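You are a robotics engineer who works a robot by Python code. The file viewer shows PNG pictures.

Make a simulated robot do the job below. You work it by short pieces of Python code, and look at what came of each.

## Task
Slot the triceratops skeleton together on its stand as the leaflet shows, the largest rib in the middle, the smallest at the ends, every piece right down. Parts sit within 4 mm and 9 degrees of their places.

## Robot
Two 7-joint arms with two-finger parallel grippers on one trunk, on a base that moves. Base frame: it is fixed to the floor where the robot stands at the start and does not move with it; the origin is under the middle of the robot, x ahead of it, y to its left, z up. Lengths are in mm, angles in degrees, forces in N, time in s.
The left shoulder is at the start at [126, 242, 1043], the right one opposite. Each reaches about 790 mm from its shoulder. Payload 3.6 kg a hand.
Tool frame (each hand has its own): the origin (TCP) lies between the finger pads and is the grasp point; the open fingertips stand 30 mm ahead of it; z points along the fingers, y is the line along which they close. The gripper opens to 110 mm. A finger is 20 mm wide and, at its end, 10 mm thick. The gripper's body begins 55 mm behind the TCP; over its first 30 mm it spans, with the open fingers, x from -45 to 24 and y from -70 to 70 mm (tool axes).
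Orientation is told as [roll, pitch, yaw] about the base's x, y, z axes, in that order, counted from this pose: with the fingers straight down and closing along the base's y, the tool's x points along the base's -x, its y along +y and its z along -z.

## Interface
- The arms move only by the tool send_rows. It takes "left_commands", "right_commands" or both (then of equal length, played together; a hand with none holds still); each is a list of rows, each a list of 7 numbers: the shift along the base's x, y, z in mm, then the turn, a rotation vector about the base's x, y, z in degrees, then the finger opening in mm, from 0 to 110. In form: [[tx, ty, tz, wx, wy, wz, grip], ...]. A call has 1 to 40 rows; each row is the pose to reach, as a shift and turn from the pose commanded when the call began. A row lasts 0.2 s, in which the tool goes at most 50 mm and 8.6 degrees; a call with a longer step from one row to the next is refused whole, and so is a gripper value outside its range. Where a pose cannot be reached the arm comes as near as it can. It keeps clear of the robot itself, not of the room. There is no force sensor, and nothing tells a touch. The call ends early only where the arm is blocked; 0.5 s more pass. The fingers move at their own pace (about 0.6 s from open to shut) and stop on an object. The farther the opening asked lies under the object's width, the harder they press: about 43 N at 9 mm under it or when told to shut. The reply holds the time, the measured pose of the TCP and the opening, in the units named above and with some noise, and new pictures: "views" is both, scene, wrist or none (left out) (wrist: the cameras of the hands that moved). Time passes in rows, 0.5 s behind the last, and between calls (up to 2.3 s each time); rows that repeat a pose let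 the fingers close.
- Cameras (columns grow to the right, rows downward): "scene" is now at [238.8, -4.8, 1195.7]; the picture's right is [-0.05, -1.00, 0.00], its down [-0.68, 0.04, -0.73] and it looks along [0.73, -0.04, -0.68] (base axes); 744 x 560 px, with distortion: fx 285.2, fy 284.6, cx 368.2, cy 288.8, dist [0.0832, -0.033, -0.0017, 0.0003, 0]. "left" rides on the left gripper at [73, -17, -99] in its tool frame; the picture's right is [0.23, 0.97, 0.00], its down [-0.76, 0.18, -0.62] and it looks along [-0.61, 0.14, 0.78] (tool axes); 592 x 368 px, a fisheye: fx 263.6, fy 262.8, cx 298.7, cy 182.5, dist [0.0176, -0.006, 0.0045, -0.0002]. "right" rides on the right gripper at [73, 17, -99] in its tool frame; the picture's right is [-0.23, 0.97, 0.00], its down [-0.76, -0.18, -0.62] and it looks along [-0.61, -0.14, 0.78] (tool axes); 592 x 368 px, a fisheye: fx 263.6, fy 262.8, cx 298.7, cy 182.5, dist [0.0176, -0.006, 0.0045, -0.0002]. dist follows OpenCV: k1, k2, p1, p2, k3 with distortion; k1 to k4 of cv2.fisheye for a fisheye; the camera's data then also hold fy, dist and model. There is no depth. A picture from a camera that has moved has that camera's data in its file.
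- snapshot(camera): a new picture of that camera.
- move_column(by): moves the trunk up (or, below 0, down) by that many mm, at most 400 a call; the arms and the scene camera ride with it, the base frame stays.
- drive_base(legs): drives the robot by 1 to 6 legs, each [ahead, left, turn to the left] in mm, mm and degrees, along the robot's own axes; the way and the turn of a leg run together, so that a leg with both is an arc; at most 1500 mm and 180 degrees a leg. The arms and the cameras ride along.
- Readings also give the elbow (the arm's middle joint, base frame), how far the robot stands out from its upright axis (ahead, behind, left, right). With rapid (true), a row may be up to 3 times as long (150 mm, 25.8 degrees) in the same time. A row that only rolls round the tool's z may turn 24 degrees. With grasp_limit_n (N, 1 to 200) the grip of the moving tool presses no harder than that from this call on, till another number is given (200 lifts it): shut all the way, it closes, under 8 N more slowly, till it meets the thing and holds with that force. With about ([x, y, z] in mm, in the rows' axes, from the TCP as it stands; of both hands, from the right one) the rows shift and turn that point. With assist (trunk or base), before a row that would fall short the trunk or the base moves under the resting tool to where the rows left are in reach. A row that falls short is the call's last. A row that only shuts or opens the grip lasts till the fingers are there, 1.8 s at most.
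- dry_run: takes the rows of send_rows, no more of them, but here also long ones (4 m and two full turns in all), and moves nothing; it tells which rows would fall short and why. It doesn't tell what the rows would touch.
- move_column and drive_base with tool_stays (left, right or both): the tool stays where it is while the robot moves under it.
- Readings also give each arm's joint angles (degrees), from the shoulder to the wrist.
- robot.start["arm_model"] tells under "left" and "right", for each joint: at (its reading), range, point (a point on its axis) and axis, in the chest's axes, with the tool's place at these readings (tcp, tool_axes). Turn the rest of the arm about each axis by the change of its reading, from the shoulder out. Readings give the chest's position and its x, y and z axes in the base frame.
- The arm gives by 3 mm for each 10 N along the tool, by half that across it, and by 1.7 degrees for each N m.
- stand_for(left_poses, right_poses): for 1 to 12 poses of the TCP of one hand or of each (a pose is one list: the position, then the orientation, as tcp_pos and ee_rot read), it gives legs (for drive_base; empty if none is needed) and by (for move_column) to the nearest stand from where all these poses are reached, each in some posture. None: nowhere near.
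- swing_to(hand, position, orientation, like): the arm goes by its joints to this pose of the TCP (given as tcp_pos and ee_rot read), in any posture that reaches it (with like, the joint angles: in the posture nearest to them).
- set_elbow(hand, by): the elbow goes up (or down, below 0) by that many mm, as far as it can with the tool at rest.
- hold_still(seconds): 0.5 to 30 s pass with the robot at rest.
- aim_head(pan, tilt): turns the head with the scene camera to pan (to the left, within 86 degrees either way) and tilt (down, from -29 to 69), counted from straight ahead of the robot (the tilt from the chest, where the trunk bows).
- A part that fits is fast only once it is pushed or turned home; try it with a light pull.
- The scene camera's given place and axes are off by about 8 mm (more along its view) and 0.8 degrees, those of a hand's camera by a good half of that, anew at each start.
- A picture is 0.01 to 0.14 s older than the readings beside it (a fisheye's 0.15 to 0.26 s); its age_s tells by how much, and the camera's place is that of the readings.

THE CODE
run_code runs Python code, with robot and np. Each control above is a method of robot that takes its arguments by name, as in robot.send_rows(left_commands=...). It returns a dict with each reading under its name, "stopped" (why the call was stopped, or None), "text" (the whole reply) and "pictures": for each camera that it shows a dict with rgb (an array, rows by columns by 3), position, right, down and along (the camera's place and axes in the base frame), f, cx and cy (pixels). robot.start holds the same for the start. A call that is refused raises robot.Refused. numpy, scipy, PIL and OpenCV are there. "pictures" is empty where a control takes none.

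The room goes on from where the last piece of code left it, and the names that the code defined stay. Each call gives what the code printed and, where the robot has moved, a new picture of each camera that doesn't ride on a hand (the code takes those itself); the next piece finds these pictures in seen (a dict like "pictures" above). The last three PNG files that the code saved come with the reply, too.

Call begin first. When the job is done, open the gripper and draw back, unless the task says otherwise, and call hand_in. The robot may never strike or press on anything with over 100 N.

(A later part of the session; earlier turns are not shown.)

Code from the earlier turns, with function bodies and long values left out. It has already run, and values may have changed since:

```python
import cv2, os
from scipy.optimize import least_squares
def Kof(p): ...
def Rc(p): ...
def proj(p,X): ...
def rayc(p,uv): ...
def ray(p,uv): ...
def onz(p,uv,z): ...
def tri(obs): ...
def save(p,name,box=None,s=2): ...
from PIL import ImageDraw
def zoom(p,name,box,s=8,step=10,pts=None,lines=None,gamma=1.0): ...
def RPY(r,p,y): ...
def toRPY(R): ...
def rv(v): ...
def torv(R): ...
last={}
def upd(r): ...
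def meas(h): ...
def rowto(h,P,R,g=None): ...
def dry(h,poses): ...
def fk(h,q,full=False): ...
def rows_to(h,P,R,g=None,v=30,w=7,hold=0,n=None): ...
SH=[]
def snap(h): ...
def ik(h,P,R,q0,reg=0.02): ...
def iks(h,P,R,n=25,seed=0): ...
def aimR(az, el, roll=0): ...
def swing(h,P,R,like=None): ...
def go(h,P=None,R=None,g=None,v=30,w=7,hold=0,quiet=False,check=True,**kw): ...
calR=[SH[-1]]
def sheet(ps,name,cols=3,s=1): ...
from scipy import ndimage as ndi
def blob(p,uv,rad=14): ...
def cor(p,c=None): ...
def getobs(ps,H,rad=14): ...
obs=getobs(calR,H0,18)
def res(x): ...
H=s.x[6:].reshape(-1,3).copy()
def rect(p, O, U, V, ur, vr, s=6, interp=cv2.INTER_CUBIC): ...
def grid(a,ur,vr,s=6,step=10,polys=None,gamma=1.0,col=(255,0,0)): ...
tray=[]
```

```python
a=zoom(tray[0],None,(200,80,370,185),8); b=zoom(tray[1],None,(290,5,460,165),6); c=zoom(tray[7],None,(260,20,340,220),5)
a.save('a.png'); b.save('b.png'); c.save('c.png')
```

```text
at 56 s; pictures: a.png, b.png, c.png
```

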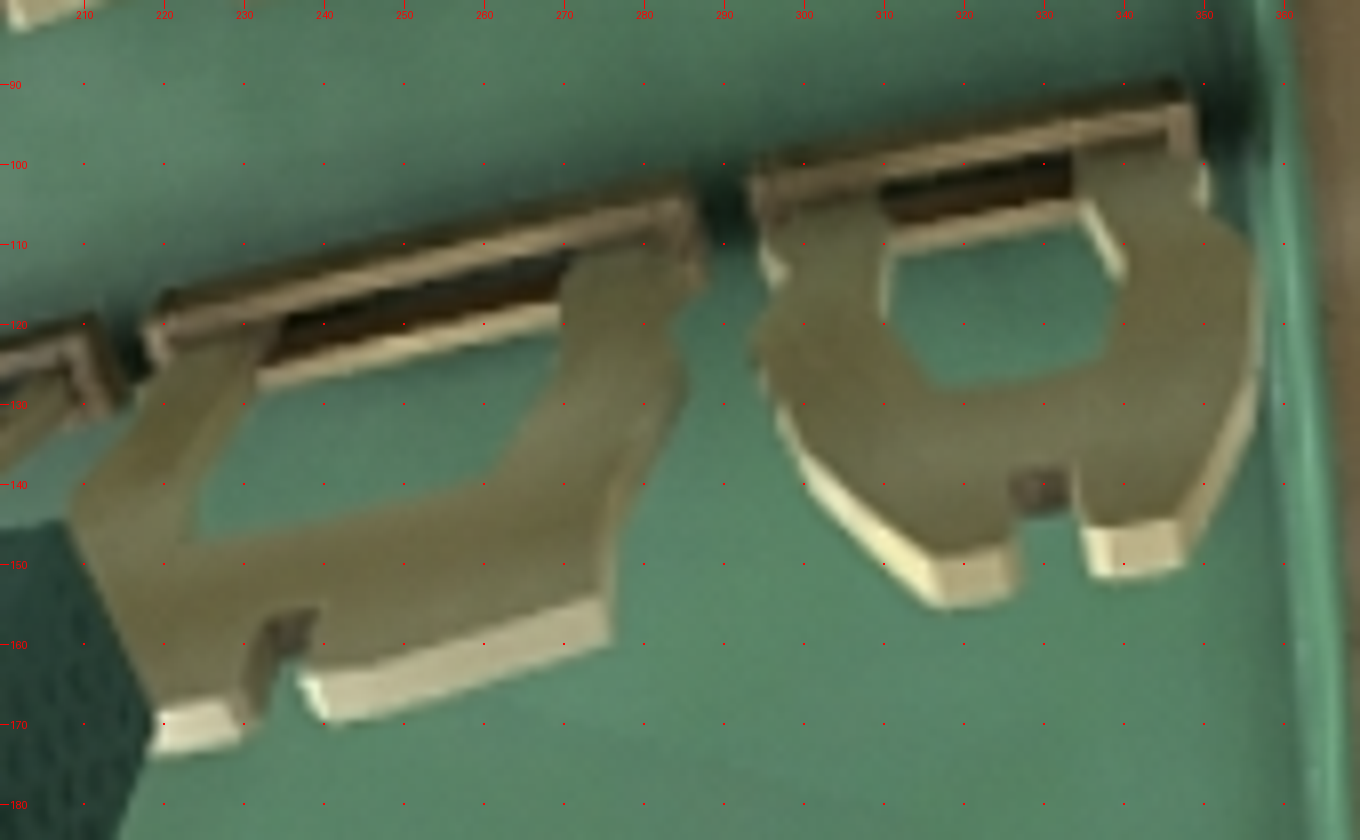

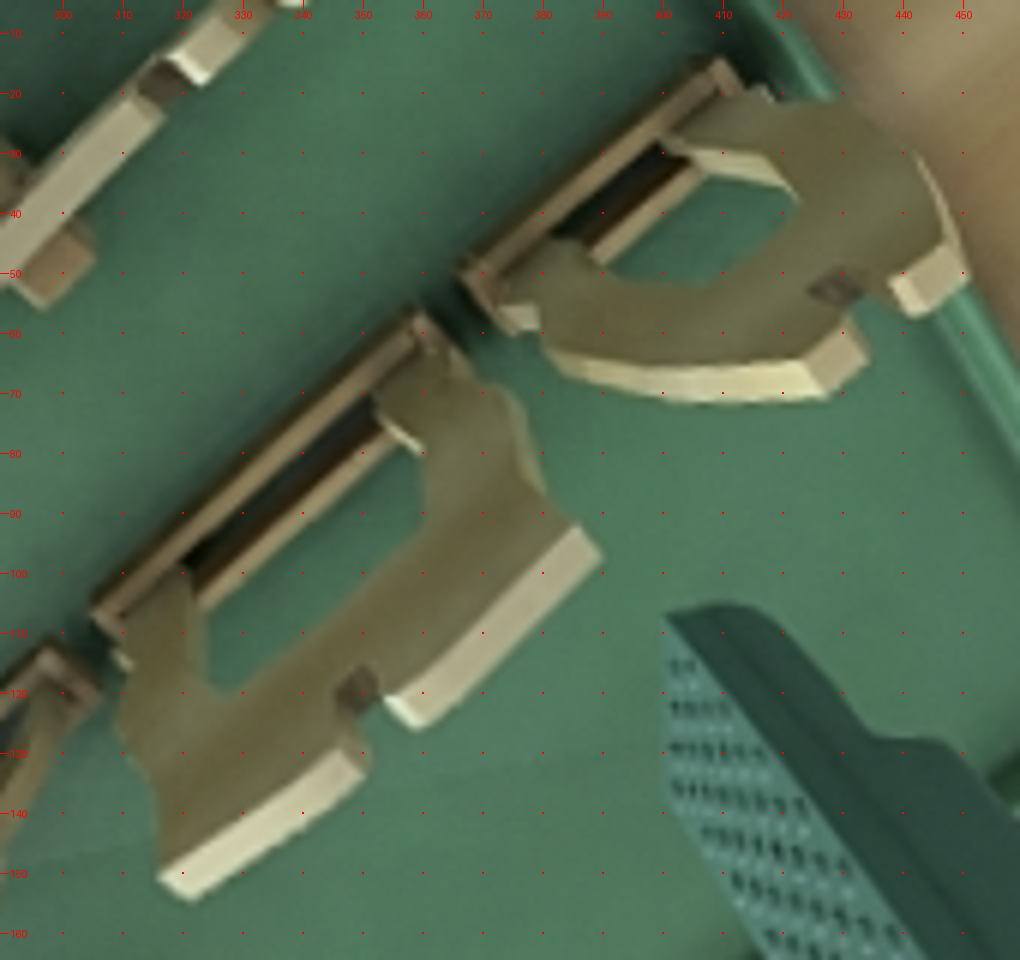

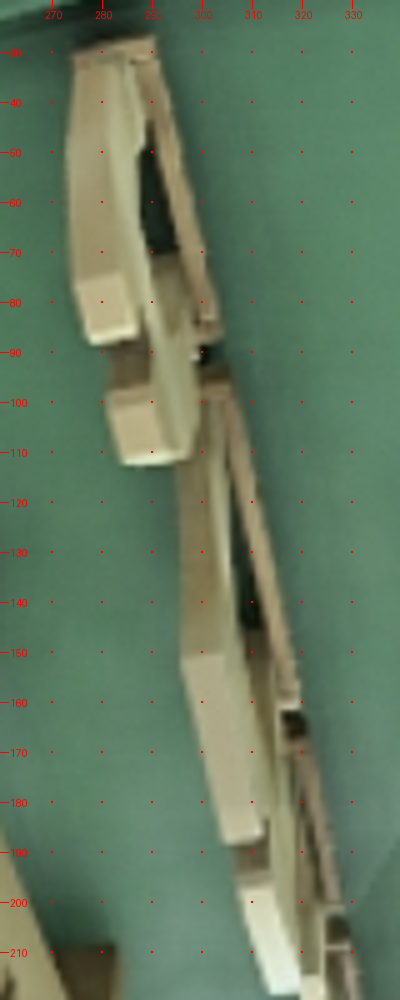

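```python
T=[cor(p) for p in tray]
for n,o in [('FL topL near',[(0,(346.5,144.5)),(1,(447.5,45.5)),(7,(274.7,75.3))]),('FL topL far',[(0,(347.5,150.3)),(1,(451.3,50.7)),(7,(283.3,74))]),
  ('FL topR near',[(0,(316,149.3)),(1,(423.5,64.8)),(7,(283.5,110))]),
  ('HL topL near',[(0,(274.5,154)),(1,(385.7,92)),(7,(296,150.7))]),('HL topL far',[(0,(276,159.8)),(1,(390,97.3)),(7,(304.2,149.7))]),
  ('HL topR near',[(1,(316,150.5)),(7,(313.5,218.5))]),
  ('holder FL L near',[(0,(348.3,92.3)),(1,(409.7,14))]),('holder HL R near',[(0,(217,120)),(1,(304.7,106.3))])]:
    print(n,*tri([(T[i],uv) for i,uv in o]))
```

```text
FL topL near [579.45   3.99 894.83] [2.056586343740987, 1.5687596919797466, 1.4233527483313868]
FL topL far [584.37   3.48 895.48] [1.8921590027753175, 1.4540206452798696, 0.9742207009843405]
FL topR near [576.67 -19.39 894.25] [2.4699808621688684, 1.8500202666300096, 1.9996357881497056]
HL topL near [573.26 -53.23 888.78] [1.9978270780326326, 1.5224184441057313, 1.57987146686624]
HL topL far [578.88 -54.06 888.85] [2.0128659114991843, 1.4896966401862464, 1.3616449016435153]
HL topR near [ 565.72 -122.67  888.63] [1.0390198966060966, 0.9538090939039403]
holder FL L near [572.14  21.21 807.66] [0.9366796668238919, 1.011963267182256]
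holder HL R near [ 556.34 -123.32  806.97] [0.9007116955083161, 0.9717887810772512]
at 56 s; pictures: none, as the robot has not moved
```

```python
go('right',[560,0,975]); go('right',[590,250,960],RPY(0,0,-45)); go('right',[600,250,900],RPY(0,0,-20),hold=2)
fing=[]
for g in [110,80,50,25,8]:
    go('right',g=g,hold=4,quiet=True); fing.append(snap('right')); print(last['right_width'],meas('right')[0])
sheet([zoom(p,None,(170,80,450,200),3,step=20) for p in fing],'a.png',cols=2)
save(snap('left'),'b.png')
```

```text
right at [556.8  -0.6 974.6] [  0.   -0.1 -45. ] err [-3.2 -0.6 -0.4] [-0.07 -0.07  0.  ] w 110.1 stop None
right at [590.8 249.9 959.6] [ -0.1  -0.2 -45. ] err [ 0.8 -0.1 -0.4] [-0.21 -0.07 -0.  ] w 110.1 stop None
right at [600.1 249.1 900.7] [  0.    0.1 -20.1] err [ 0.1 -0.9  0.7] [ 0.03  0.09 -0.1 ] w 110.1 stop None
110.1 [600.2 249.  900.8]
79.9 [600.6 250.7 900.4]
50.0 [600.8 249.6 900.5]
25.0 [600.8 249.6 900. ]
8.1 [600.4 250.1 900.4]
at 68 s; pictures: scene, a.png, b.png
```

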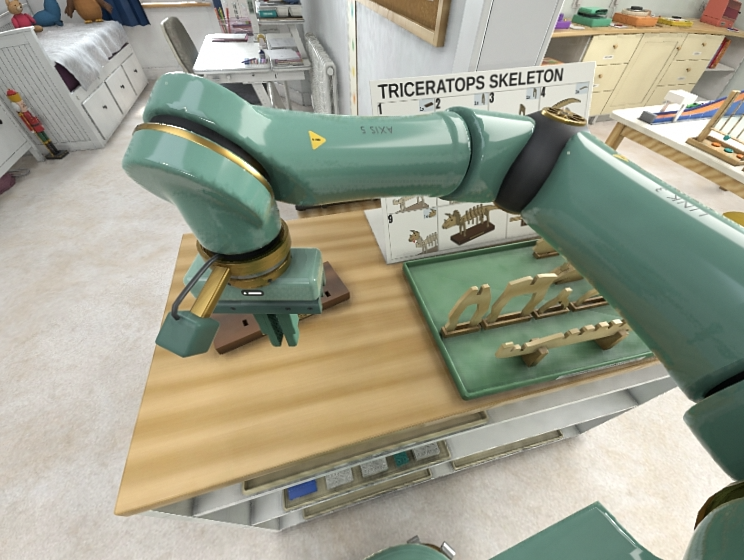

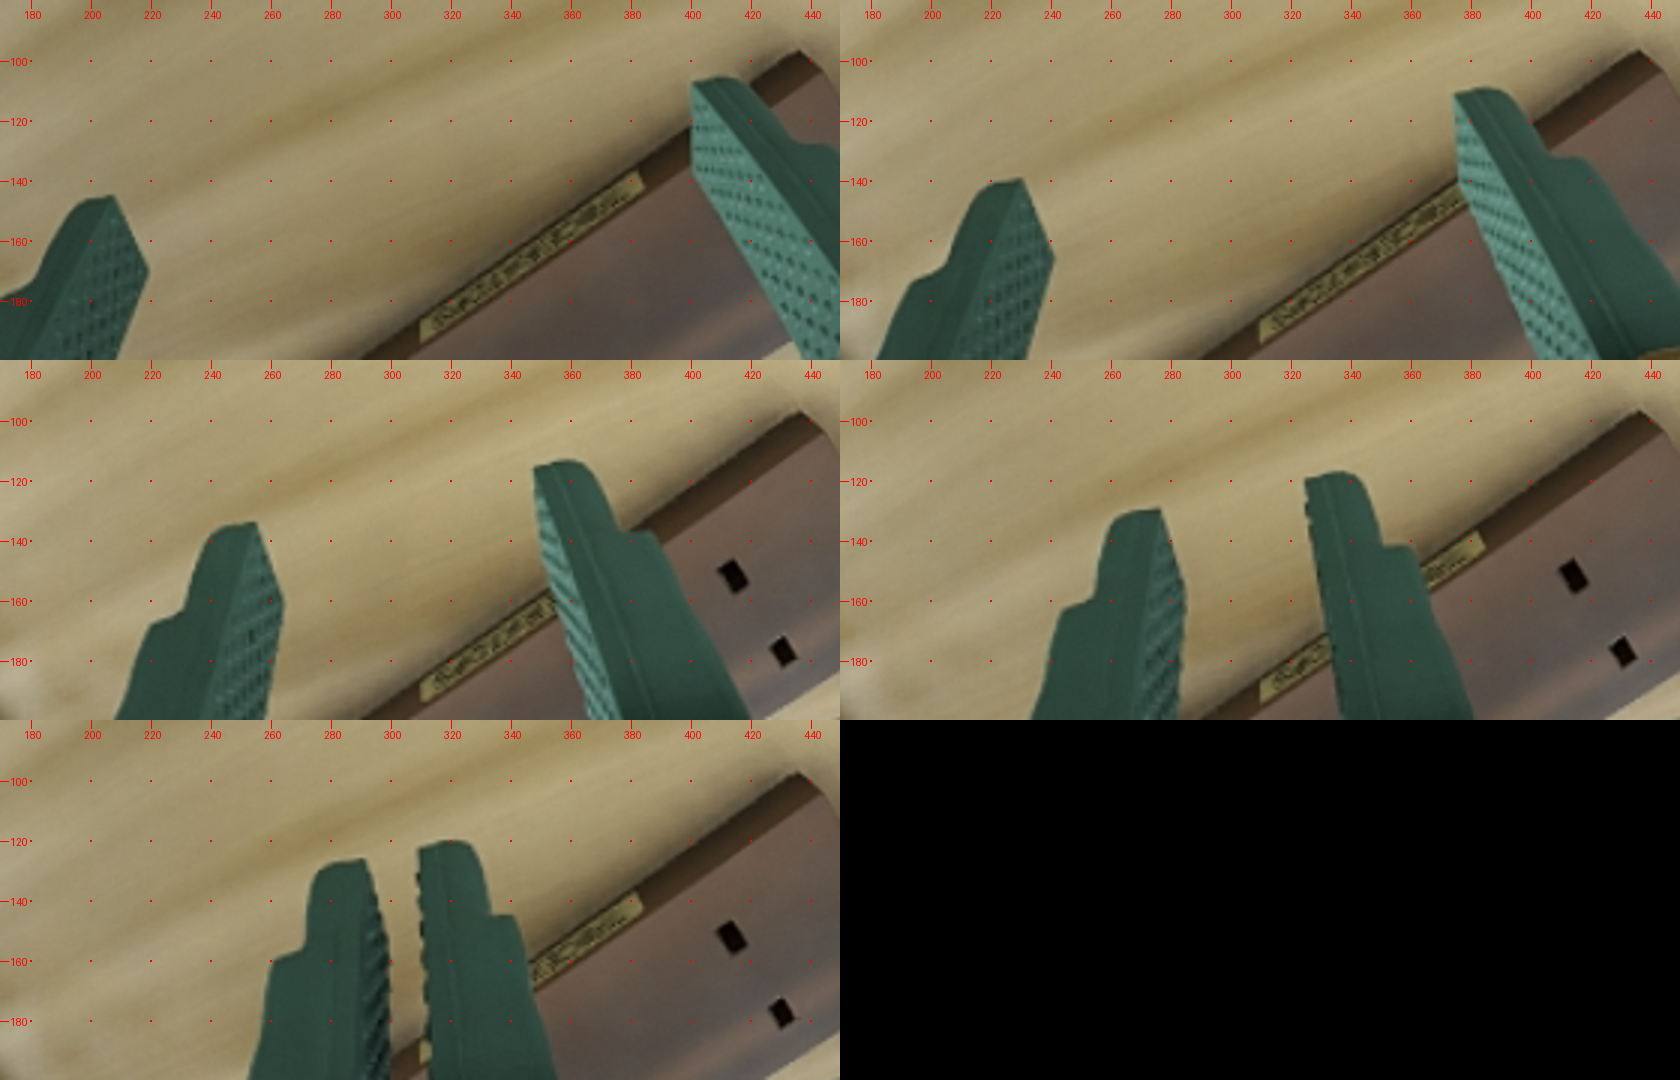

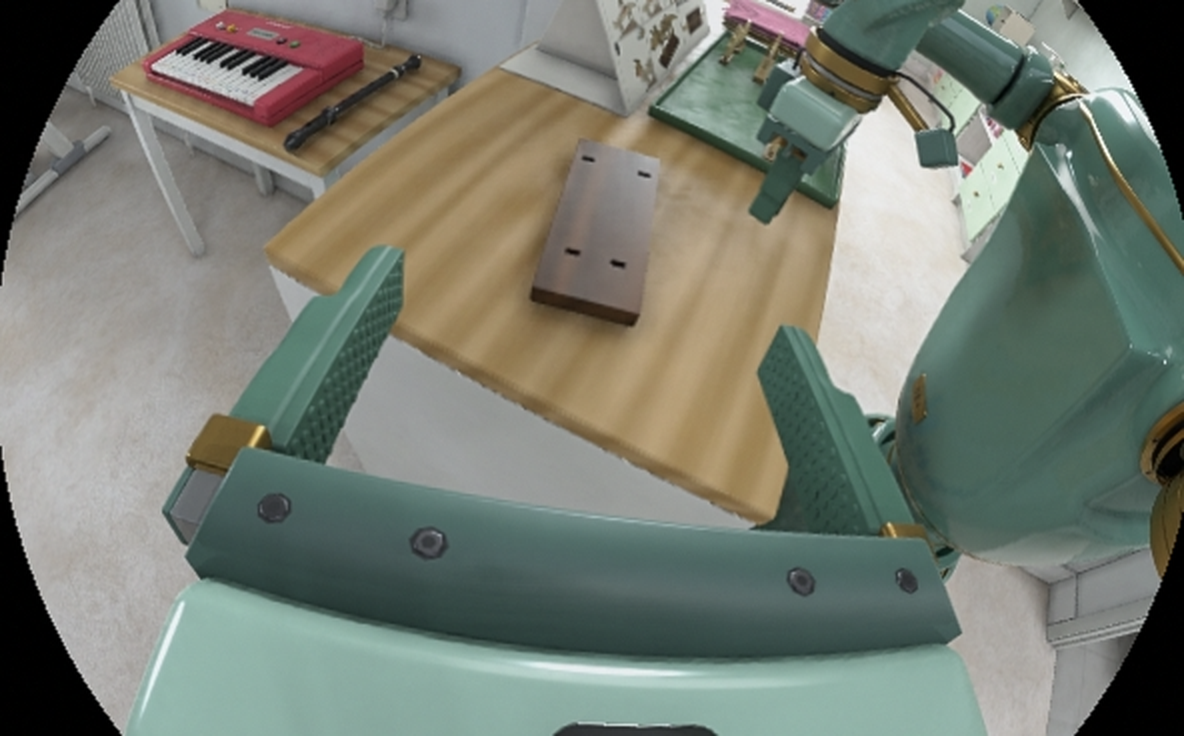

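```python
for p in fing:
    g=cv2.cvtColor(p['rgb'],cv2.COLOR_RGB2GRAY).astype(np.float32); g0=cv2.cvtColor(fing[0]['rgb'],cv2.COLOR_RGB2GRAY).astype(np.float32)
    pts=np.float32([[436,97],[310,190],[330,178]]).reshape(-1,1,2)
    n,st,_=cv2.calcOpticalFlowPyrLK(g0.astype(np.uint8),g.astype(np.uint8),pts,None,winSize=(15,15),maxLevel=0)
    print(p['tcp'][0],p['position'],(n-pts).ravel(),p['q'])
def t2w(p,X): return p['tcp'][0]+np.atleast_2d(X)@p['tcp'][1].T
FO=[(0,-1,10,(207.5,144.5)),(0,-1,-10,(219.5,170)),(0,1,10,(400.2,106.7)),(0,1,-10,(400,137)),(1,-1,10,(230.3,139)),(1,-1,-10,(241.3,165.5)),(1,1,10,(374.3,110.7)),(1,1,-10,(376,141)),
 (2,-1,10,(254.7,133.5)),(2,-1,-10,(264.5,161)),(2,1,10,(347.3,115)),(3,-1,10,(276.3,128.8)),(3,1,10,(324.3,119)),(4,-1,10,(291,125.7)),(4,1,10,(309,122.3))]
for i,sg,x,uv in FO:
    p=fing[i]; X=t2w(p,[x,sg*p['w']/2,30]); print(i,sg,x,proj(cor(p),X)[0]-uv,proj(p,X)[0]-uv)
for p in fing[:2]+calR[:3]:
    print((p['position']-p['tcp'][0])@p['tcp'][1],(Rc(p)@p['tcp'][1]).ravel()*100)
```

```text
[600.2 249.  900.8] [539.4 291.6 999.9] [0. 0. 0. 0. 0. 0.] [106.0, 14.2, -79.8, 110.8, -130.7, 123.8, -106.2]
[600.6 250.7 900.4] [538.9 291.5 998.4] [-0.07  0.19 -0.38  0.14 -0.36  0.13] [106.0, 14.1, -79.9, 110.6, -130.7, 123.7, -106.3]
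[600.8 249.6 900.5] [538.5 291.3 999. ] [ 0.38  0.69  0.28  0.24 -0.04  0.43] [106.0, 14.2, -79.9, 110.8, -130.6, 123.8, -106.2]
[600.8 249.6 900. ] [540.  291.7 997.6] [ 0.3   0.42 -0.06  0.27 -0.27  0.54] [106.0, 14.2, -79.9, 110.6, -130.6, 123.7, -106.3]
[600.4 250.1 900.4] [ 540.2  291.5 1000.1] [-0.19  0.79 -0.56  1.07  2.58  2.23] [106.1, 14.1, -79.9, 110.5, -130.5, 123.7, -106.3]
0 -1 10 [-1.31 -4.16] [-6.66  4.65]
0 -1 -10 [-1.21 -3.18] [-5.61  5.18]
0 1 10 [-7.65 -3.37] [-10.64   2.83]
0 1 -10 [-6.33 -2.87] [-8.79  3.74]
1 -1 10 [ 1.85 -3.93] [-3.83  4.84]
1 -1 -10 [ 1.92 -2.69] [-2.73  5.7 ]
1 1 10 [-3.2  -2.96] [-6.97  3.81]
1 1 -10 [-2.44 -2.29] [-5.53  4.77]
2 -1 10 [ 0.97 -2.62] [-4.73  5.94]
2 -1 -10 [ 0.94 -1.63] [-3.73  6.63]
2 1 10 [-4.07 -1.41] [-8.6   5.89]
3 -1 10 [-1.43 -3.14] [-7.18  5.28]
3 1 10 [-5.01 -2.21] [-10.18   5.58]
4 -1 10 [-0.4  -6.63] [-5.97  1.43]
4 1 10 [-4.1  -6.07] [-9.48  1.78]
[ 71.91  19.11 -98.97] [-22.76  97.37  -0.03 -76.21 -17.83 -62.25 -60.62 -14.15  78.26]
[ 72.31  17.11 -97.75] [-22.81  97.36   0.09 -76.11 -17.77 -62.38 -60.72 -14.3   78.15]
[ 71.12  16.22 -98.7 ] [-22.64  97.4   -0.14 -76.12 -17.79 -62.36 -60.77 -14.02  78.17]
[  73.51   17.79 -100.1 ] [-22.58  97.42  -0.2  -76.13 -17.78 -62.36 -60.78 -13.93  78.17]
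[ 72.29  16.67 -97.17] [-22.63  97.4   -0.25 -76.25 -17.88 -62.18 -60.61 -13.88  78.32]
at 68 s; pictures: none, as the robot has not moved
```

```python
def orth(M):
    u,s,vt=np.linalg.svd(M); return u@vt
NOM={}
for h in ['right']:
    ps=[p for p in SH if p['cam']==h]
    t=np.array([(p['position']-p['tcp'][0])@p['tcp'][1] for p in ps]); Ms=[Rc(p)@p['tcp'][1] for p in ps]
    M=orth(np.mean(Ms,0)); NOM[h]=(t.mean(0),M); print(t.mean(0),t.std(0),np.std([torv(m@M.T) for m in Ms],0)); print(M*100)
Sm=np.diag([1,-1,1.]); NOM['left']=(Sm@NOM['right'][0],np.diag([-1,1,1.])@NOM['right'][1]@Sm); print(NOM['left'])
MOUNT={h:NOM[h] for h in NOM}
def fused(p):
    t,M=NOM[p['cam']]; R2=Rc(p).T@M; P1,R1=p['tcp']; R=orth(R1+R2); P2=p['position']-R@t
    return 0.6*P1+0.4*P2,R
def camat(p,P,R,mount=None):
    t,M=MOUNT[p['cam']] if mount is None else mount
    q=dict(p); q['position']=P+R@t; q['right'],q['down'],q['along']=M@R.T; q['pose']=(P,R); return q
def cor(p,mount=None): return camat(p,*fused(p),mount)
def mnt(h,x): return NOM[h][0]+x[:3],rv(x[3:6])@NOM[h][1]
FU=[fused(p) for p in calR]
def res(x):
    m=mnt('right',x[:6]); Hh=x[6:18].reshape(4,3); hw,zt,dy=x[18:21]; D=x[21:].reshape(-1,6)
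    cs=[camat(p,f[0]+d[:3],rv(d[3:])@f[1],m) for p,f,d in zip(calR,FU,D)]
    r=[(proj(cs[i],Hh[j])[0]-b)/0.2 for i,j,b in obs]
    c0=camat(fing[0],np.zeros(3),np.eye(3),m)
    r+=[(proj(c0,[np.sign(xx)*hw,sg*(fing[i]['w']/2+dy),zt])[0]-uv)/0.5 for i,sg,xx,uv in FO]
    r+=[(D/[.5,.5,.5,.1,.1,.1]).ravel(),[(hw-10)/1,(zt-30)/1,dy/.5],x[:3]/4,x[3:6]/.5,(Hh[:,2]-Hh[:,2].mean())/.2]
    return np.concatenate(r)
s=least_squares(res,np.r_[np.zeros(6),H.ravel(),10,30,0,np.zeros(6*len(calR))])
sd=np.sqrt(np.diag(np.linalg.inv(s.jac.T@s.jac)))
print(s.x[:6],sd[:6]);print(s.x[6:18].reshape(4,3),s.x[18:21],sd[18:21]); print(s.x[21:].reshape(-1,6))
print(np.std(s.fun[:2*len(obs)])*.2,s.fun[2*len(obs):2*len(obs)+30].reshape(-1,2).T*.5)
```

```text
[ 73.01  17.76 -98.53] [1.26 0.76 1.01] [0.09 0.08 0.08]
[[-22.7   97.39  -0.03]
 [-76.16 -17.77 -62.32]
 [-60.7  -14.13  78.21]]
(array([ 73.01, -17.76, -98.53]), array([[ 0.23,  0.97,  0.  ],
       [-0.76,  0.18, -0.62],
       [-0.61,  0.14,  0.78]]))
[-1.11 -5.22 -1.93  0.2  -0.55  0.43] [0.39 0.3  0.83 0.11 0.11 0.09]
[[697.49 311.67 803.34]
 [736.81 318.8  803.51]
 [711.97 175.56 803.19]
 [771.03 186.38 803.39]] [ 9.69 29.74  0.97] [0.1  0.73 0.13]
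[[ 0.23 -0.1  -0.05 -0.04 -0.01  0.05]
 [-0.41  0.26 -0.51  0.02  0.04  0.02]
 [ 0.74  0.34 -0.    0.02 -0.04  0.  ]
 [-0.04 -0.36 -0.   -0.01 -0.   -0.03]
 [ 0.15 -0.45 -0.11 -0.01  0.01 -0.05]
 [ 0.32 -0.09  0.76 -0.05 -0.03 -0.04]
 [-0.32  0.53 -0.13  0.04  0.03  0.  ]
 [-0.11 -0.48  0.63 -0.05  0.01 -0.02]
 [ 0.3   0.41 -0.07  0.02 -0.03  0.06]
 [-0.22  0.13  0.08 -0.04 -0.01  0.02]
 [ 0.2  -0.1   0.49  0.03 -0.02 -0.05]
 [-0.68 -0.52 -0.7  -0.07  0.07  0.  ]
 [-0.17  0.42 -0.38  0.06  0.04  0.02]]
0.07400151814851526 [[-0.16 -0.14 -0.34  0.41  0.05  0.09 -0.52 -0.02  0.05  0.04 -0.24 -0.11  0.11  0.1   0.11]
 [-0.02  0.15  0.23 -0.09 -0.09  0.14  0.12 -0.11 -0.17  0.04  0.19 -0.1   0.21 -0.07 -0.22]]
at 68 s; pictures: none, as the robot has not moved
```

```python
MOUNT['right']=mnt('right',s.x[:6]); H=s.x[6:18].reshape(4,3).copy()
T=[cor(p) for p in tray]
for n,o in [('FL topL near',[(0,(346.5,144.5)),(1,(447.5,45.5)),(7,(274.7,75.3))]),('FL topL far',[(0,(347.5,150.3)),(1,(451.3,50.7)),(7,(283.3,74))]),
  ('FL topR near',[(0,(316,149.3)),(1,(423.5,64.8)),(7,(283.5,110))]),
  ('HL topL near',[(0,(274.5,154)),(1,(385.7,92)),(7,(296,150.7))]),('HL topL far',[(0,(276,159.8)),(1,(390,97.3)),(7,(304.2,149.7))]),
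  ('HL topR near',[(1,(316,150.5)),(7,(313.5,218.5))]),
  ('holder FL L near',[(0,(348.3,92.3)),(1,(409.7,14))]),('holder HL R near',[(0,(217,120)),(1,(304.7,106.3))])]:
    print(n,*tri([(T[i],uv) for i,uv in o]))
for p in tray: print(p['tcp'][0],fused(p)[0]-p['tcp'][0],torv(fused(p)[1]@p['tcp'][1].T))
```

```text
FL topL near [578.71   3.05 892.54] [0.928901521452192, 0.9881075327209056, 1.382649995130889]
FL topL far [583.65   2.53 893.15] [0.7679366616011353, 0.6307276293046881, 0.8558118539774273]
FL topR near [575.82 -20.28 892.3 ] [1.4293992283307086, 1.2664597336819254, 1.7663990427970633]
HL topL near [572.26 -53.96 887.39] [1.1361825652668611, 0.9684756442205638, 1.1789798477992512]
HL topL far [577.88 -54.82 887.42] [1.165217920801341, 0.8461038844190201, 0.9437411515028362]
HL topR near [ 564.42 -123.01  888.12] [0.5477814221829619, 0.4963892707128225]
holder FL L near [574.75  21.01 797.86] [0.39062850761656204, 0.4243507987859624]
holder HL R near [ 556.75 -125.32  802.66] [0.6024915632771289, 0.6544071507735846]
[539.2 -19.9 966.1] [ 0.53 -0.62 -0.28] [ 0.01  0.05 -0.03]
[ 534.2 -101.8  963.5] [0.05 0.14 0.6 ] [-0.02  0.05 -0.01]
[ 528.8 -201.2  966.3] [-0.26  0.4  -0.25] [-0.07  0.01 -0.  ]
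[ 524.  -291.4  966.1] [-0.76  0.77  0.01] [-0.01 -0.06  0.01]
[ 590.2 -301.7  945.4] [0.05 0.78 0.19] [-0.02 -0.05  0.  ]
[ 599.1 -201.9  944.2] [0.59 0.66 0.62] [-0.   -0.05 -0.02]
[ 558.2 -111.9  945.5] [ 0.13 -0.18  0.03] [-0.03 -0.06 -0.08]
[584.6 -31.3 945.5] [ 0.05  0.49 -0.94] [ 0.03  0.03 -0.03]
[558.6  -0.2 936.7] [ 0.43  0.21 -0.28] [-0.05  0.04  0.01]
at 68 s; pictures: none, as the robot has not moved
```

```python
aT=np.radians(-6.4); TN=np.array([np.cos(aT),np.sin(aT),0]); TU=np.array([np.sin(aT),-np.cos(aT),0]); Z=np.array([0,0,1.])
TO=np.array([578.0,3,0])
ur=(-30,220);vr=(780,905)
sheet([grid(rect(T[i],TO,TU,Z,ur,vr,5),ur,vr,5) for i in (0,1,8)],'a.png',cols=1)
```

```text
at 68 s; pictures: a.png
```

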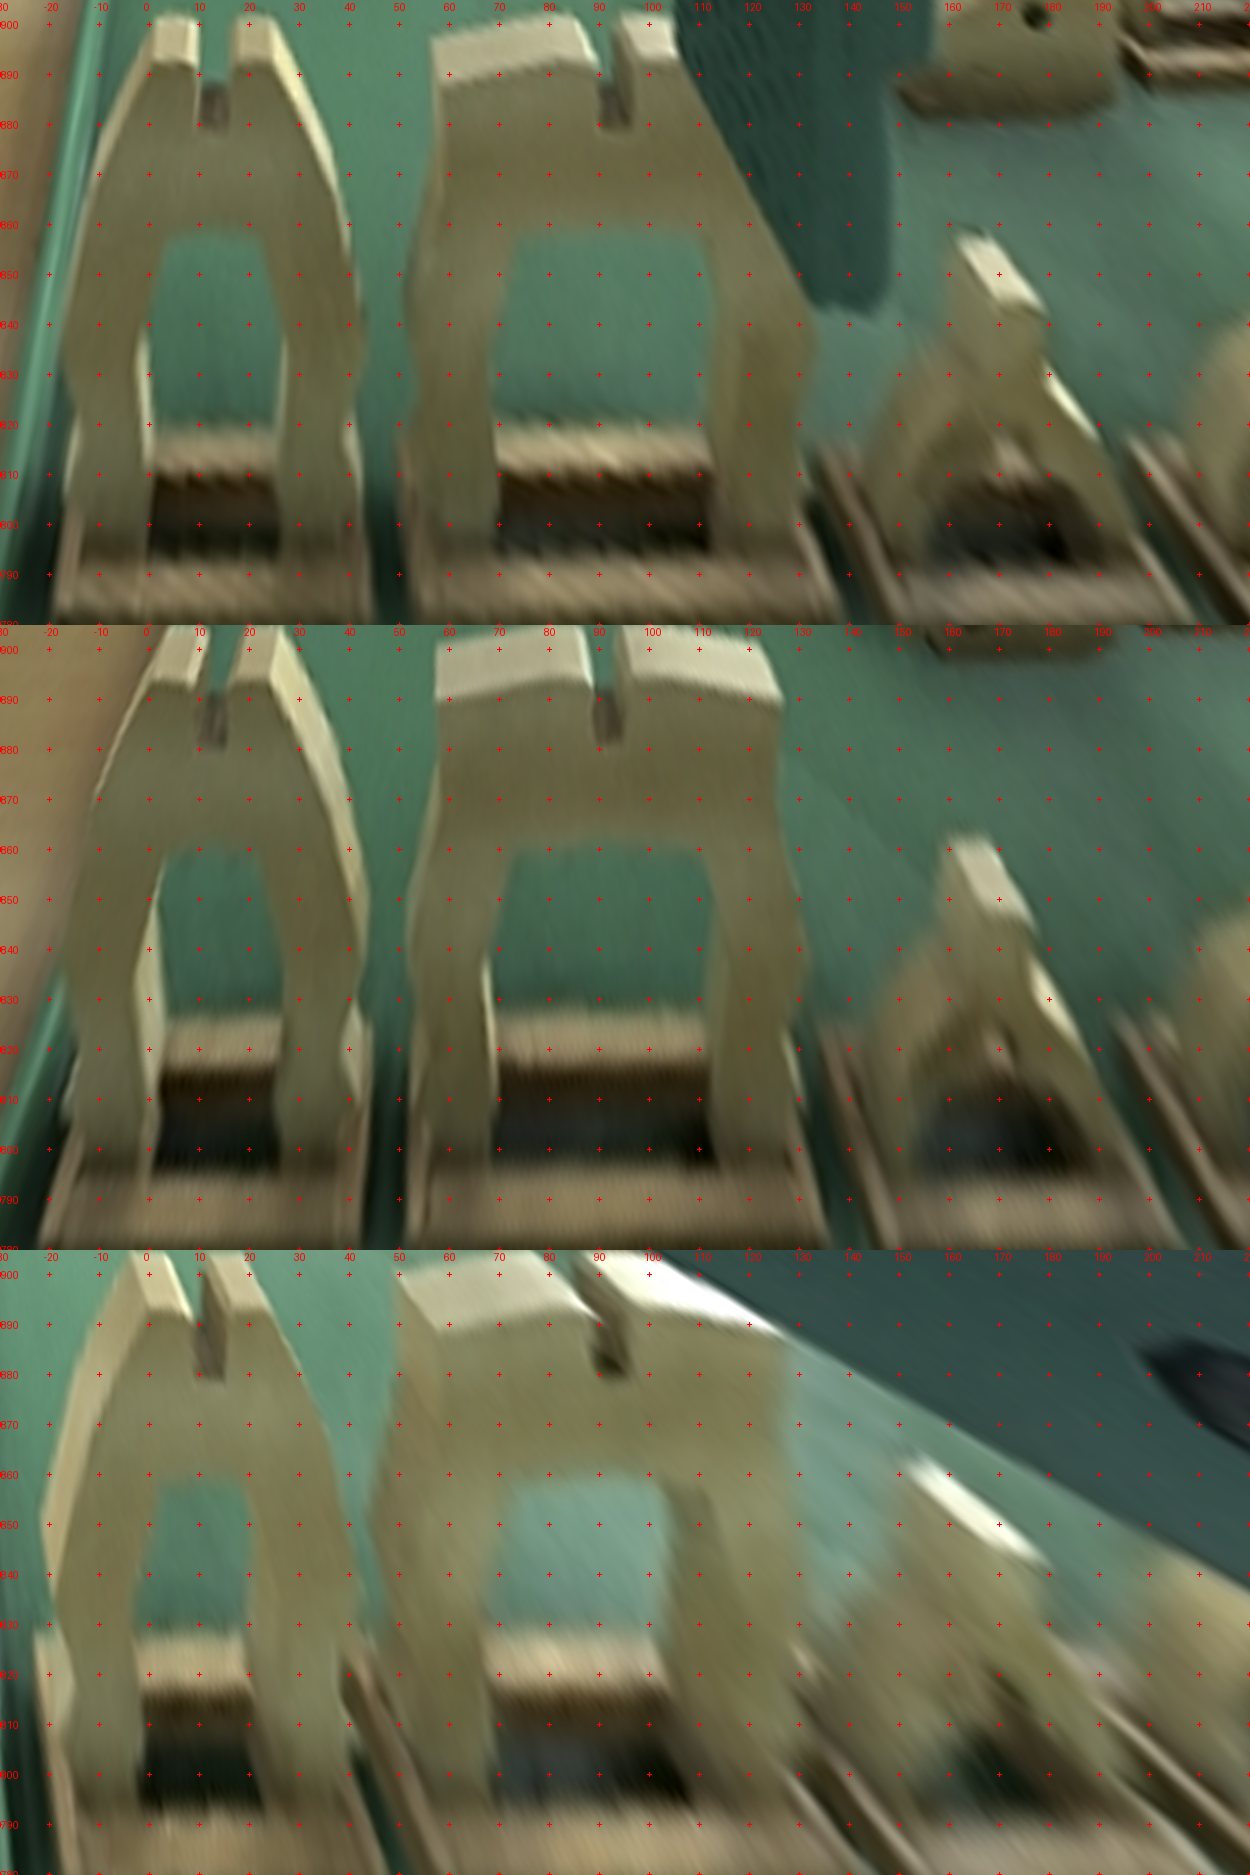

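```python
go('right',[590,200,970],RPY(0,0,-40),g=30); go('right',[580,-10,970],RPY(0,0,-96.4))
def lookP(target,R,D,ang=22,h='left'):
    t=MOUNT[h][0]; d=np.array([-np.sin(np.radians(ang)),-t[1]/150,np.cos(np.radians(ang))]); d/=np.linalg.norm(d)
    return np.array(target,float)-R@(t+D*d)
def lowest(P,R):
    pts=np.array([[x,y,z] for x,z in [(-10,30),(10,30),(-45,-55),(24,-55),(-50,-130),(95,-110),(-55,-200)] for y in(-70,70)]); return (P+pts@R.T)[:,2].min()
SC=H.mean(0); calL=[]
for az,el,roll,D in [(-75,25,0,300),(-80,15,0,260),(-80,40,0,230),(-105,35,0,250),(-55,30,0,250),(-30,45,0,240),(-60,45,40,240),(-70,45,-40,240),(-70,60,0,220),(-80,10,0,330)]:
    R=aimR(az,el,roll); P=lookP(SC,R,D,28); print(P,lowest(P,R))
    if lowest(P,R)<828: P[2]+=828-lowest(P,R)
    try: go('left',P,R,hold=3,quiet=True); calL.append(snap('left'))
    except RuntimeError as e: print(e)
sheet([p['rgb'][:260] for p in calL],'a.png')
```

```text
right at [589.1 198.5 970. ] [ -0.2   0.3 -40.1] err [-0.9 -1.5  0. ] [ 0.04  0.36 -0.1 ] w 30.0 stop None
right at [579.4 -12.1 968.9] [ -0.1  -0.2 -96.7] err [-0.6 -2.1 -1.1] [-0.19  0.12 -0.3 ] w 30.0 stop None
[714.97 369.36 933.48] 911.7371664147736
[722.4  361.17 883.43] 854.1948445615081
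[728.57 305.86 895.87] 868.9254521838659
[759.68 316.45 908.25] 882.8464828489647
[691.4  322.54 901.41] 877.7474670529411
[689.84 282.97 909.98] 881.6986982275785
[687.96 285.78 908.3 ] 849.856920601913
[738.86 318.42 898.8 ] 840.3506740326197
[729.56 271.16 899.86] 868.8835574494492
[719.85 423.   916.11] 881.343762413156
at 93 s; pictures: scene, a.png
```

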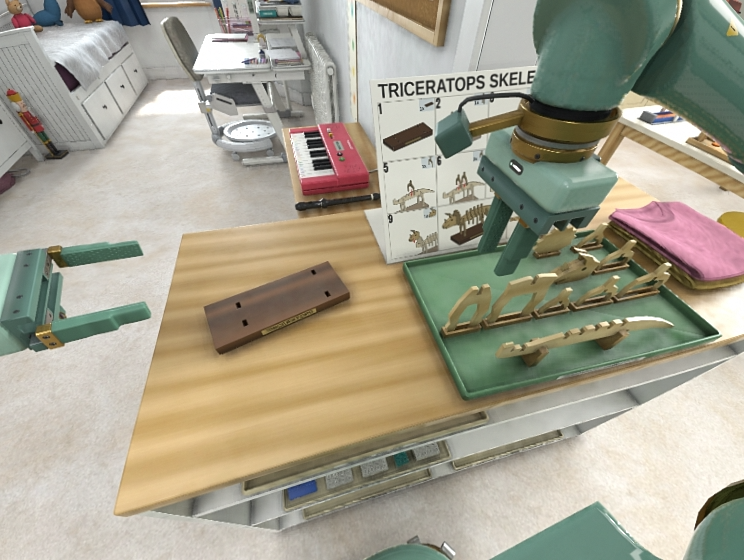

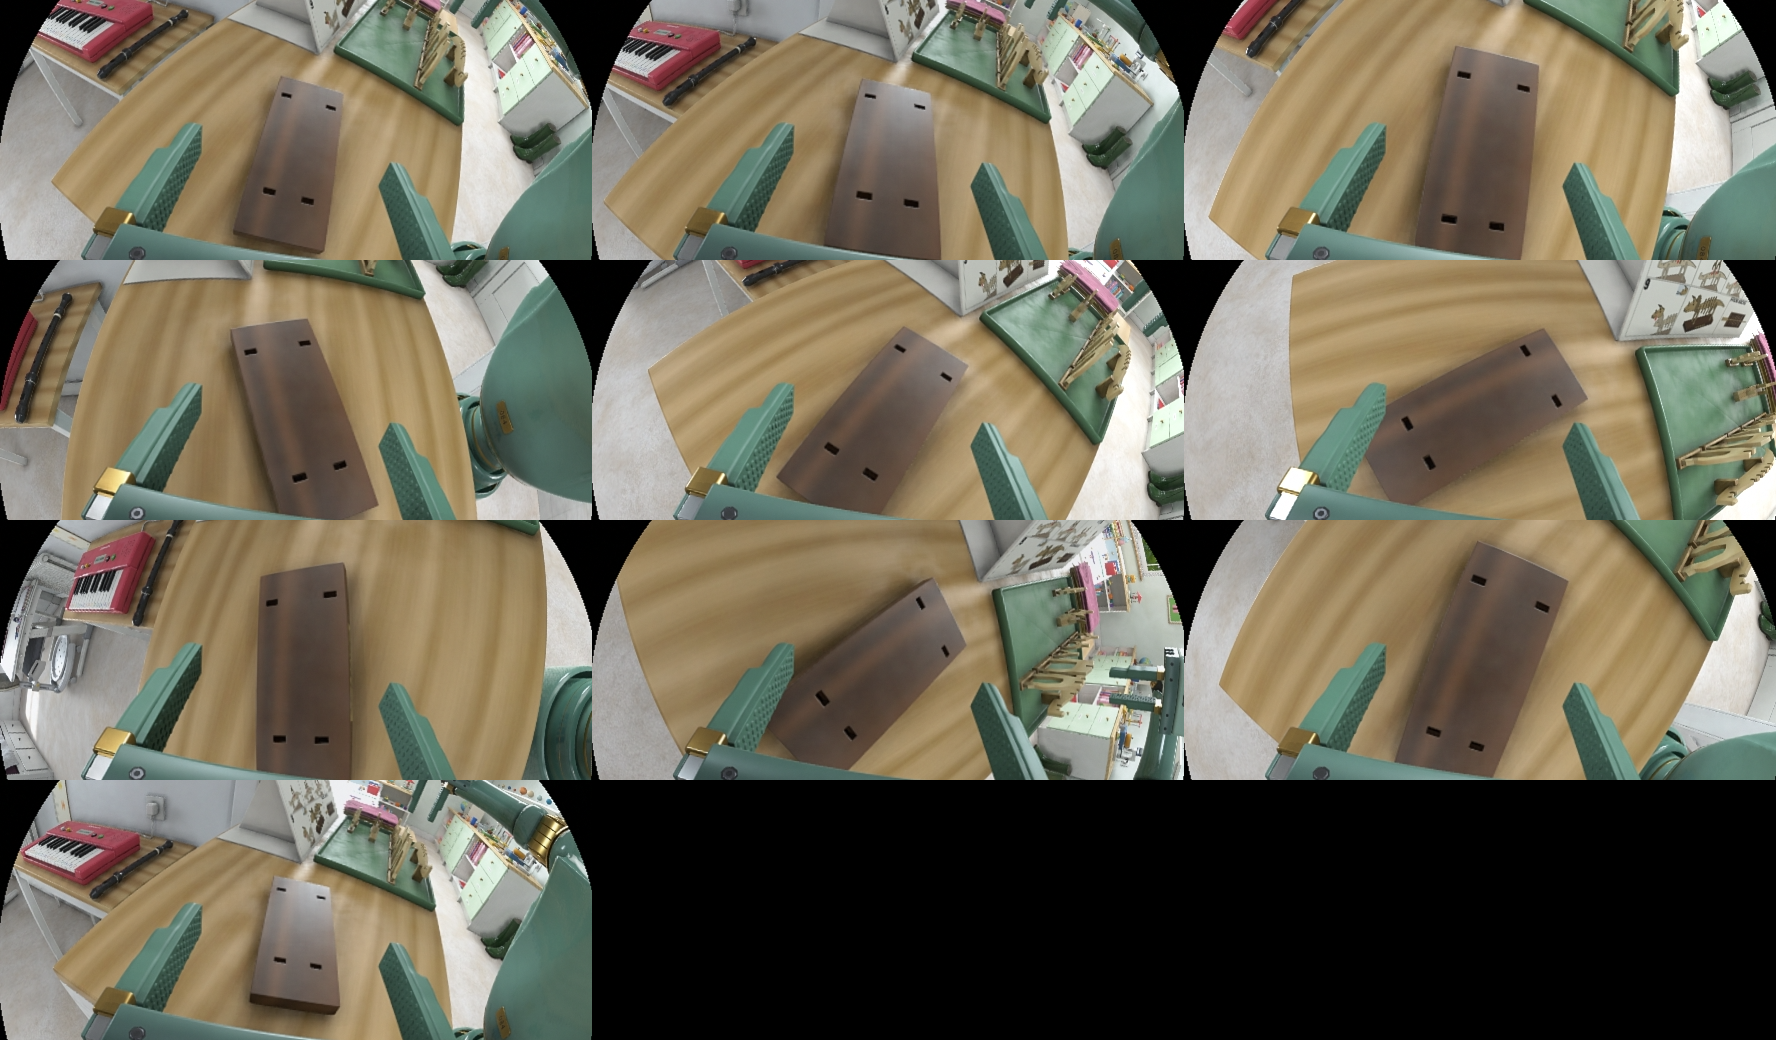

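```python
obsL=getobs(calL,H,18); print(len(obsL))
FUL=[fused(p) for p in calL]
def resL(x):
    m=mnt('left',x[:6]); Hh=H+x[6:9]; Hh=(Hh-Hh.mean(0))@rv(x[9:12]).T+Hh.mean(0); D=x[12:].reshape(-1,6)
    cs=[camat(p,f[0]+d[:3],rv(d[3:])@f[1],m) for p,f,d in zip(calL,FUL,D)]
    r=[(proj(cs[i],Hh[j])[0]-b)/0.2 for i,j,b in obsL]
    r+=[(D/[.5,.5,.5,.1,.1,.1]).ravel(),x[:3]/4,x[3:6]/.5,x[6:9]/5,x[9:12]/1]
    return np.concatenate(r)
sL=least_squares(resL,np.zeros(12+6*len(calL)))
sd=np.sqrt(np.diag(np.linalg.inv(sL.jac.T@sL.jac)))
print(sL.x[:12],sd[:12]); print(sL.x[12:].reshape(-1,6)); print(np.std(sL.fun[:2*len(obsL)])*.2)
c0=camat(calL[2],np.zeros(3),np.eye(3),mnt('left',sL.x[:6]))
pts=proj(c0,[[x,y*56.0,29.74] for x in(9.69,-9.69) for y in(-1,1)]); print(pts)
sheet([zoom(calL[2],None,(170,110,230,200),8,pts=pts),zoom(calL[2],None,(365,130,425,220),8,pts=pts)],'a.png',cols=2)
```

```text
40
[ 6.77 -0.41 -0.17 -0.02 -0.2  -0.11 -0.87  0.21  0.11 -0.19  0.15  0.  ] [0.72 0.8  0.7  0.15 0.14 0.26 0.44 0.46 0.57 0.16 0.19 0.25]
[[-0.18 -0.41  0.06 -0.03  0.02  0.04]
 [ 0.13 -0.71  0.34 -0.   -0.    0.01]
 [ 1.25  0.39 -0.88  0.08 -0.09  0.03]
 [-0.1   0.63 -0.05  0.02  0.   -0.08]
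 [ 0.02 -0.69  0.14 -0.05 -0.    0.  ]
 [-0.33  0.09  0.19 -0.02  0.02 -0.02]
 [-0.62  0.55  0.46  0.    0.03 -0.01]
 [ 0.17  0.34 -0.33  0.06  0.02  0.02]
 [ 0.   -0.45  0.02 -0.05 -0.01  0.01]
 [-0.33  0.26  0.06 -0.01  0.01 -0.03]]
0.08099461289398556
[[202.58 122.71]
 [390.48 160.29]
 [201.65 151.53]
 [378.2  184.4 ]]
at 93 s; pictures: a.png
```

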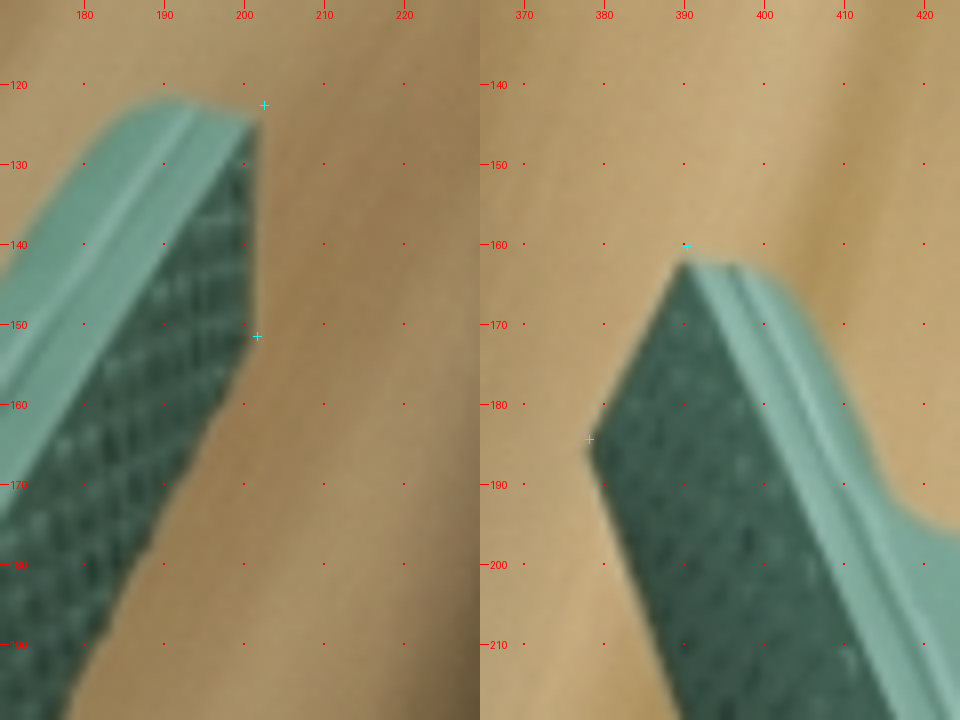

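```python
LFO=[([9.69,-56.0,29.74],(202,124.3)),([9.69,56.0,29.74],(389.7,162.2)),([-9.69,-56.0,29.74],(201.3,152.5)),([-9.69,56.0,29.74],(377.7,186))]
def resL2(x):
    c0=camat(calL[2],np.zeros(3),np.eye(3),mnt('left',x[:6]))
    return np.r_[resL(x),np.concatenate([(proj(c0,X)[0]-uv)/0.5 for X,uv in LFO])]
sL=least_squares(resL2,sL.x); print(sL.x[:12]); MOUNT['left']=mnt('left',sL.x[:6])

from scipy.spatial import cKDTree
class Prism:
    # loops: polygons in local (x,z); extruded along local y from y0 to y1
    def __init__(s,loops,y0,y1,skip=None,res=0.2):
        s.loops=[np.array(l,float) for l in loops]; s.y0,s.y1=y0,y1; s.skip=skip
        a=np.vstack(s.loops); s.lo=a.min(0)-4; s.hi=a.max(0)+4; s.res=res
        n=np.ceil((s.hi-s.lo)/res).astype(int); m=np.zeros((n[1],n[0]),np.uint8)
        for i,l in enumerate(s.loops): cv2.fillPoly(m,[np.round((l-s.lo)/res*16).astype(np.int32)],1 if i==0 else 0,shift=4)
        s.sdf=((ndi.distance_transform_edt(m==0)-ndi.distance_transform_edt(m==1))*res).astype(np.float32)
        s.segs=[]
        for l in s.loops:
            for i in range(len(l)):
                a,b,c=l[i],l[(i+1)%len(l)],l[i-1]
                for y in(y0,y1): s.segs.append((np.array([a[0],y,a[1]]),np.array([b[0],y,b[1]])))
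                d1=(b-a)/np.linalg.norm(b-a); d0=(a-c)/np.linalg.norm(a-c)
                if d1@d0<np.cos(np.radians(35)): s.segs.append((np.array([a[0],y0,a[1]]),np.array([a[0],y1,a[1]])))
    def samples(s,ds=1.5,end=0.8):
        X=[];D=[]
        for a,b in s.segs:
            L=np.linalg.norm(b-a); n=max(1,int(round((L-2*end)/ds))); e=min(end,L*.3)
            t=e+(L-2*e)*(np.arange(n)+.5)/n; X.append(a+np.outer(t/L,b-a)); D.append(np.tile((b-a)/L,(n,1)))
        return np.vstack(X),np.vstack(D)
    def hit(s,X,C,margin):
        d=C-X; lo=np.array([s.lo[0],s.y0-margin,s.lo[1]]); hi=np.array([s.hi[0],s.y1+margin,s.hi[1]])
        d=np.where(np.abs(d)<1e-9,1e-9,d); ta=(lo-X)/d; tb=(hi-X)/d
        t0=np.maximum(np.minimum(ta,tb).max(1),0); t1=np.minimum(np.maximum(ta,tb).min(1),1); out=np.zeros(len(X),bool); k=np.where(t1>t0)[0]
        if len(k):
            tt=t0[k,None]+(t1-t0)[k,None]*np.linspace(0,1,60)**1.5; Q=X[k,None]+tt[...,None]*d[k,None]
            i=np.clip(np.round((Q[...,[0,2]]-s.lo)/s.res).astype(int),0,np.array(s.sdf.shape[::-1])-1)
            out[k]=(s.sdf[i[...,1],i[...,0]]<margin).any(1)
        return out
def box2(x0,x1,z0,z1): return [(x0,z0),(x1,z0),(x1,z1),(x0,z1)]
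def mul(A,B): return A[0]+A[1]@B[0],A[1]@B[1]
def inv(A): return -A[1].T@A[0],A[1].T
def app(A,X): return A[0]+np.array(X,float)@A[1].T
I4=(np.zeros(3),np.eye(3))
RZ=lambda a: rv([0,0,a])
FING=Prism([[(0,30),(9,30),(11,26),(11,12),(16,12),(17,-55),(0,-55)]],-10,10,res=.5)
BODY=Prism([box2(-45,24,-130,-53)],-100,100,res=1)
def gripper(pose,w):
    return [(FING,mul(pose,(np.array([0,w/2,0]),RZ(90)))),(FING,mul(pose,(np.array([0,-w/2,0]),RZ(-90)))),(BODY,pose)]
def visible(cam,Xw,items,own=None,m_other=0.8):
    ok=np.ones(len(Xw),bool)
    for it in items:
        pr,po=it[0],it[1]; iv=inv(po); mine=own is not None and any(it is o for o in own)
        ok&=~pr.hit(app(iv,Xw),app(iv,cam['position']),-0.3 if mine else m_other)
    return ok
def inimg(uv,b=5): return (uv[:,0]>b)&(uv[:,0]<591-b)&(uv[:,1]>b)&(uv[:,1]<367-b)&(np.hypot(uv[:,0]-298.7,uv[:,1]-182.5)<290)
def edges(cam,tg,others,ds=1.5):
    Xs=[];Ds=[];ks=[]
    for it in tg:
        X,D=it[0].samples(ds); k=np.ones(len(X),bool) if it[0].skip is None else ~it[0].skip(X,D)
        Xs.append(app(it[1],X));Ds.append(D@it[1][1].T);ks.append(k)
    X=np.vstack(Xs);D=np.vstack(Ds);k=np.concatenate(ks); uv=proj(cam,X)
    ok=(inimg(uv) if cam['cam']!='scene' else np.ones(len(X),bool)); X,D,k,uv=X[ok],D[ok],k[ok],uv[ok]
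    ok=visible(cam,X,list(tg)+list(others),own=tg); return X[ok],D[ok],k[ok],uv[ok]
def match(cam,tg,others,rad=3,thr=7,ds=1.5,sep=2.2):
    X,D,k,uv=edges(cam,tg,others,ds)
    if len(X)==0: return X,uv,uv,np.zeros(0)
    t=proj(cam,X+D*.5)-uv; ln=np.linalg.norm(t,axis=1); t/=ln[:,None]+1e-9; n=np.c_[-t[:,1],t[:,0]]
    tr=cKDTree(uv); near=np.full(len(X),99.)
    for i,js in enumerate(tr.query_ball_point(uv,2*rad+3)):
        d=uv[js]-uv[i]; dn=np.abs(d@n[i]); dt=np.abs(d@t[i]); q=(dt<1.3)&(dn>0.5)&(np.linalg.norm(X[js]-X[i],axis=1)>2.0)&(np.abs(t[js]@t[i])>.7)
        if q.any(): near[i]=dn[q].min()
    k=k&(near>sep)&(ln>0.1); X,uv,t,n,near,ln=X[k],uv[k],t[k],n[k],near[k],ln[k]
    if len(X)==0: return X,uv,uv,np.zeros(0)
    ss=np.arange(-rad-2,rad+2.01,.25); im=cam['rgb'].astype(np.float32); pr=0
    for o in(-.8,0,.8):
        m=(uv[:,None]+o*t[:,None]+ss[None,:,None]*n[:,None]).astype(np.float32); pr=pr+cv2.remap(im,m[...,0],m[...,1],cv2.INTER_CUBIC,borderMode=cv2.BORDER_REPLICATE)/3
    g=np.linalg.norm(ndi.gaussian_filter1d(pr,2.0,axis=1,order=1,mode='nearest'),axis=2)*4
    pk=np.zeros_like(g,bool); pk[:,1:-1]=(g[:,1:-1]>=g[:,:-2])&(g[:,1:-1]>g[:,2:])
    lim=np.minimum(rad,np.maximum(near*.6,1.0))
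    sc_=np.sqrt(g)*pk*np.exp(-.5*(ss/(rad*.8))**2)*(np.abs(ss)[None]<=lim[:,None]); j=sc_.argmax(1); r=np.arange(len(X)); ok=(sc_[r,j]>0)&(g[r,j]>thr); j=np.clip(j,1,len(ss)-2)
    a,b,c=g[r,j-1],g[r,j],g[r,j+1]; off=ss[j]+.25*np.clip(.5*(a-c)/(a-2*b+c-1e-9),-1,1)
    w=np.minimum(1,b/20)*np.sqrt(np.minimum(1,ln*2*ds/1.5))
    return X[ok],(uv+off[:,None]*n)[ok],n[ok],w[ok]
def delta(x,c): 
    R=rv(x[3:6]); return (c+x[:3]-R@c,R)
def overlay(cam,items,others=(),box=None,s=4,name=None,gamma=1,col=(255,0,255),step=0,ds=1.0):
    box=box or (0,0,cam['rgb'].shape[1],cam['rgb'].shape[0]); box=tuple(int(b) for b in box)
    im=zoom(cam,None,box,s,step=step,gamma=gamma); d=ImageDraw.Draw(im)
    if items:
        X,D,k,uv=edges(cam,items,others,ds)
        for u,v in uv:
            x,y=(u-box[0]+.5)*s-.5,(v-box[1]+.5)*s-.5; d.ellipse([x-.7,y-.7,x+.7,y+.7],fill=col)
    if name: im.save(name)
    return im
def refine_cam(p,tg,others=(),rads=(4,2.5,1.5),verbose=False,sig=(.6,.12),cam0=None):
    c0=cor(p) if cam0 is None else cam0; P,R=c0['pose']; x=np.zeros(6); mk=lambda x: camat(p,P+x[:3],rv(x[3:])@R)
    for rad in rads:
        c=mk(x); X,uv,n,w=match(c,tg,list(others)+gripper(c['pose'],p['w']),rad)
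        f=lambda x: np.r_[((proj(mk(x),X)-uv)*n).sum(1)*w/.5,x[:3]/sig[0],x[3:]/sig[1]]
        so=least_squares(f,x,loss='soft_l1'); x=so.x
    if verbose: print('cam',p['id'],p['cam'],'shift',x,'n',len(X),'rms',np.std(so.fun[:-6]/w*.5).round(2))
    return mk(x)
def mkstand(q):
    uF,uH,vF,vH,hu,hv,u0,u1,v1,th=q
    loops=[box2(u0,u1,-v1,v1)]+[box2(u-hu,u+hu,v-hv,v+hv) for u,v in[(uF,vF),(uF,-vF),(uH,vH),(uH,-vH)]]
    return Prism(loops,0,th,skip=lambda X,D:X[:,1]>0.01)
# stand prism: local x=U (to the tail), local z=V (away from robot), local y=down
F=(H[0]+H[1])/2;Hm=(H[2]+H[3])/2; az=np.degrees(np.arctan2(*(Hm-F)[1::-1])); SP=((F+Hm)/2,RZ(az)); print(SP[0],az,np.linalg.norm(F-Hm),np.linalg.norm(H[0]-H[1]),np.linalg.norm(H[2]-H[3]))
FLAT=(np.zeros(3),np.array([[1,0,0],[0,0,1],[0,-1,0.]]))
SQ=np.array([-68.2,68.2,20,30,3.3,6.4,-117,104,45,20]); STAND=(mkstand(SQ),mul(SP,FLAT))
c=refine_cam(calR[1],[STAND],verbose=True); overlay(c,[STAND],gripper(c['pose'],110),(170,50,450,210),5,'a.png',gamma=.7)
c=refine_cam(calL[9],[STAND],verbose=True); overlay(c,[STAND],gripper(c['pose'],110),(230,85,360,245),6,'b.png',gamma=.7)
```

```text
[ 7.89 -0.09  0.42  0.1  -0.14  0.06 -0.71 -0.35  0.25 -0.1   0.2   0.15]
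[729.33 248.1  803.36] -79.72184103548801 136.4549394393892 39.96078990936579 60.04917686363846
cam 2 right shift [-0.88  0.19  0.01  0.04 -0.08  0.04] n 393 rms 0.2
cam 38 left shift [ 0.89  2.14  1.61  0.12 -0.11 -0.06] n 477 rms 0.29
at 93 s; pictures: a.png, b.png
```

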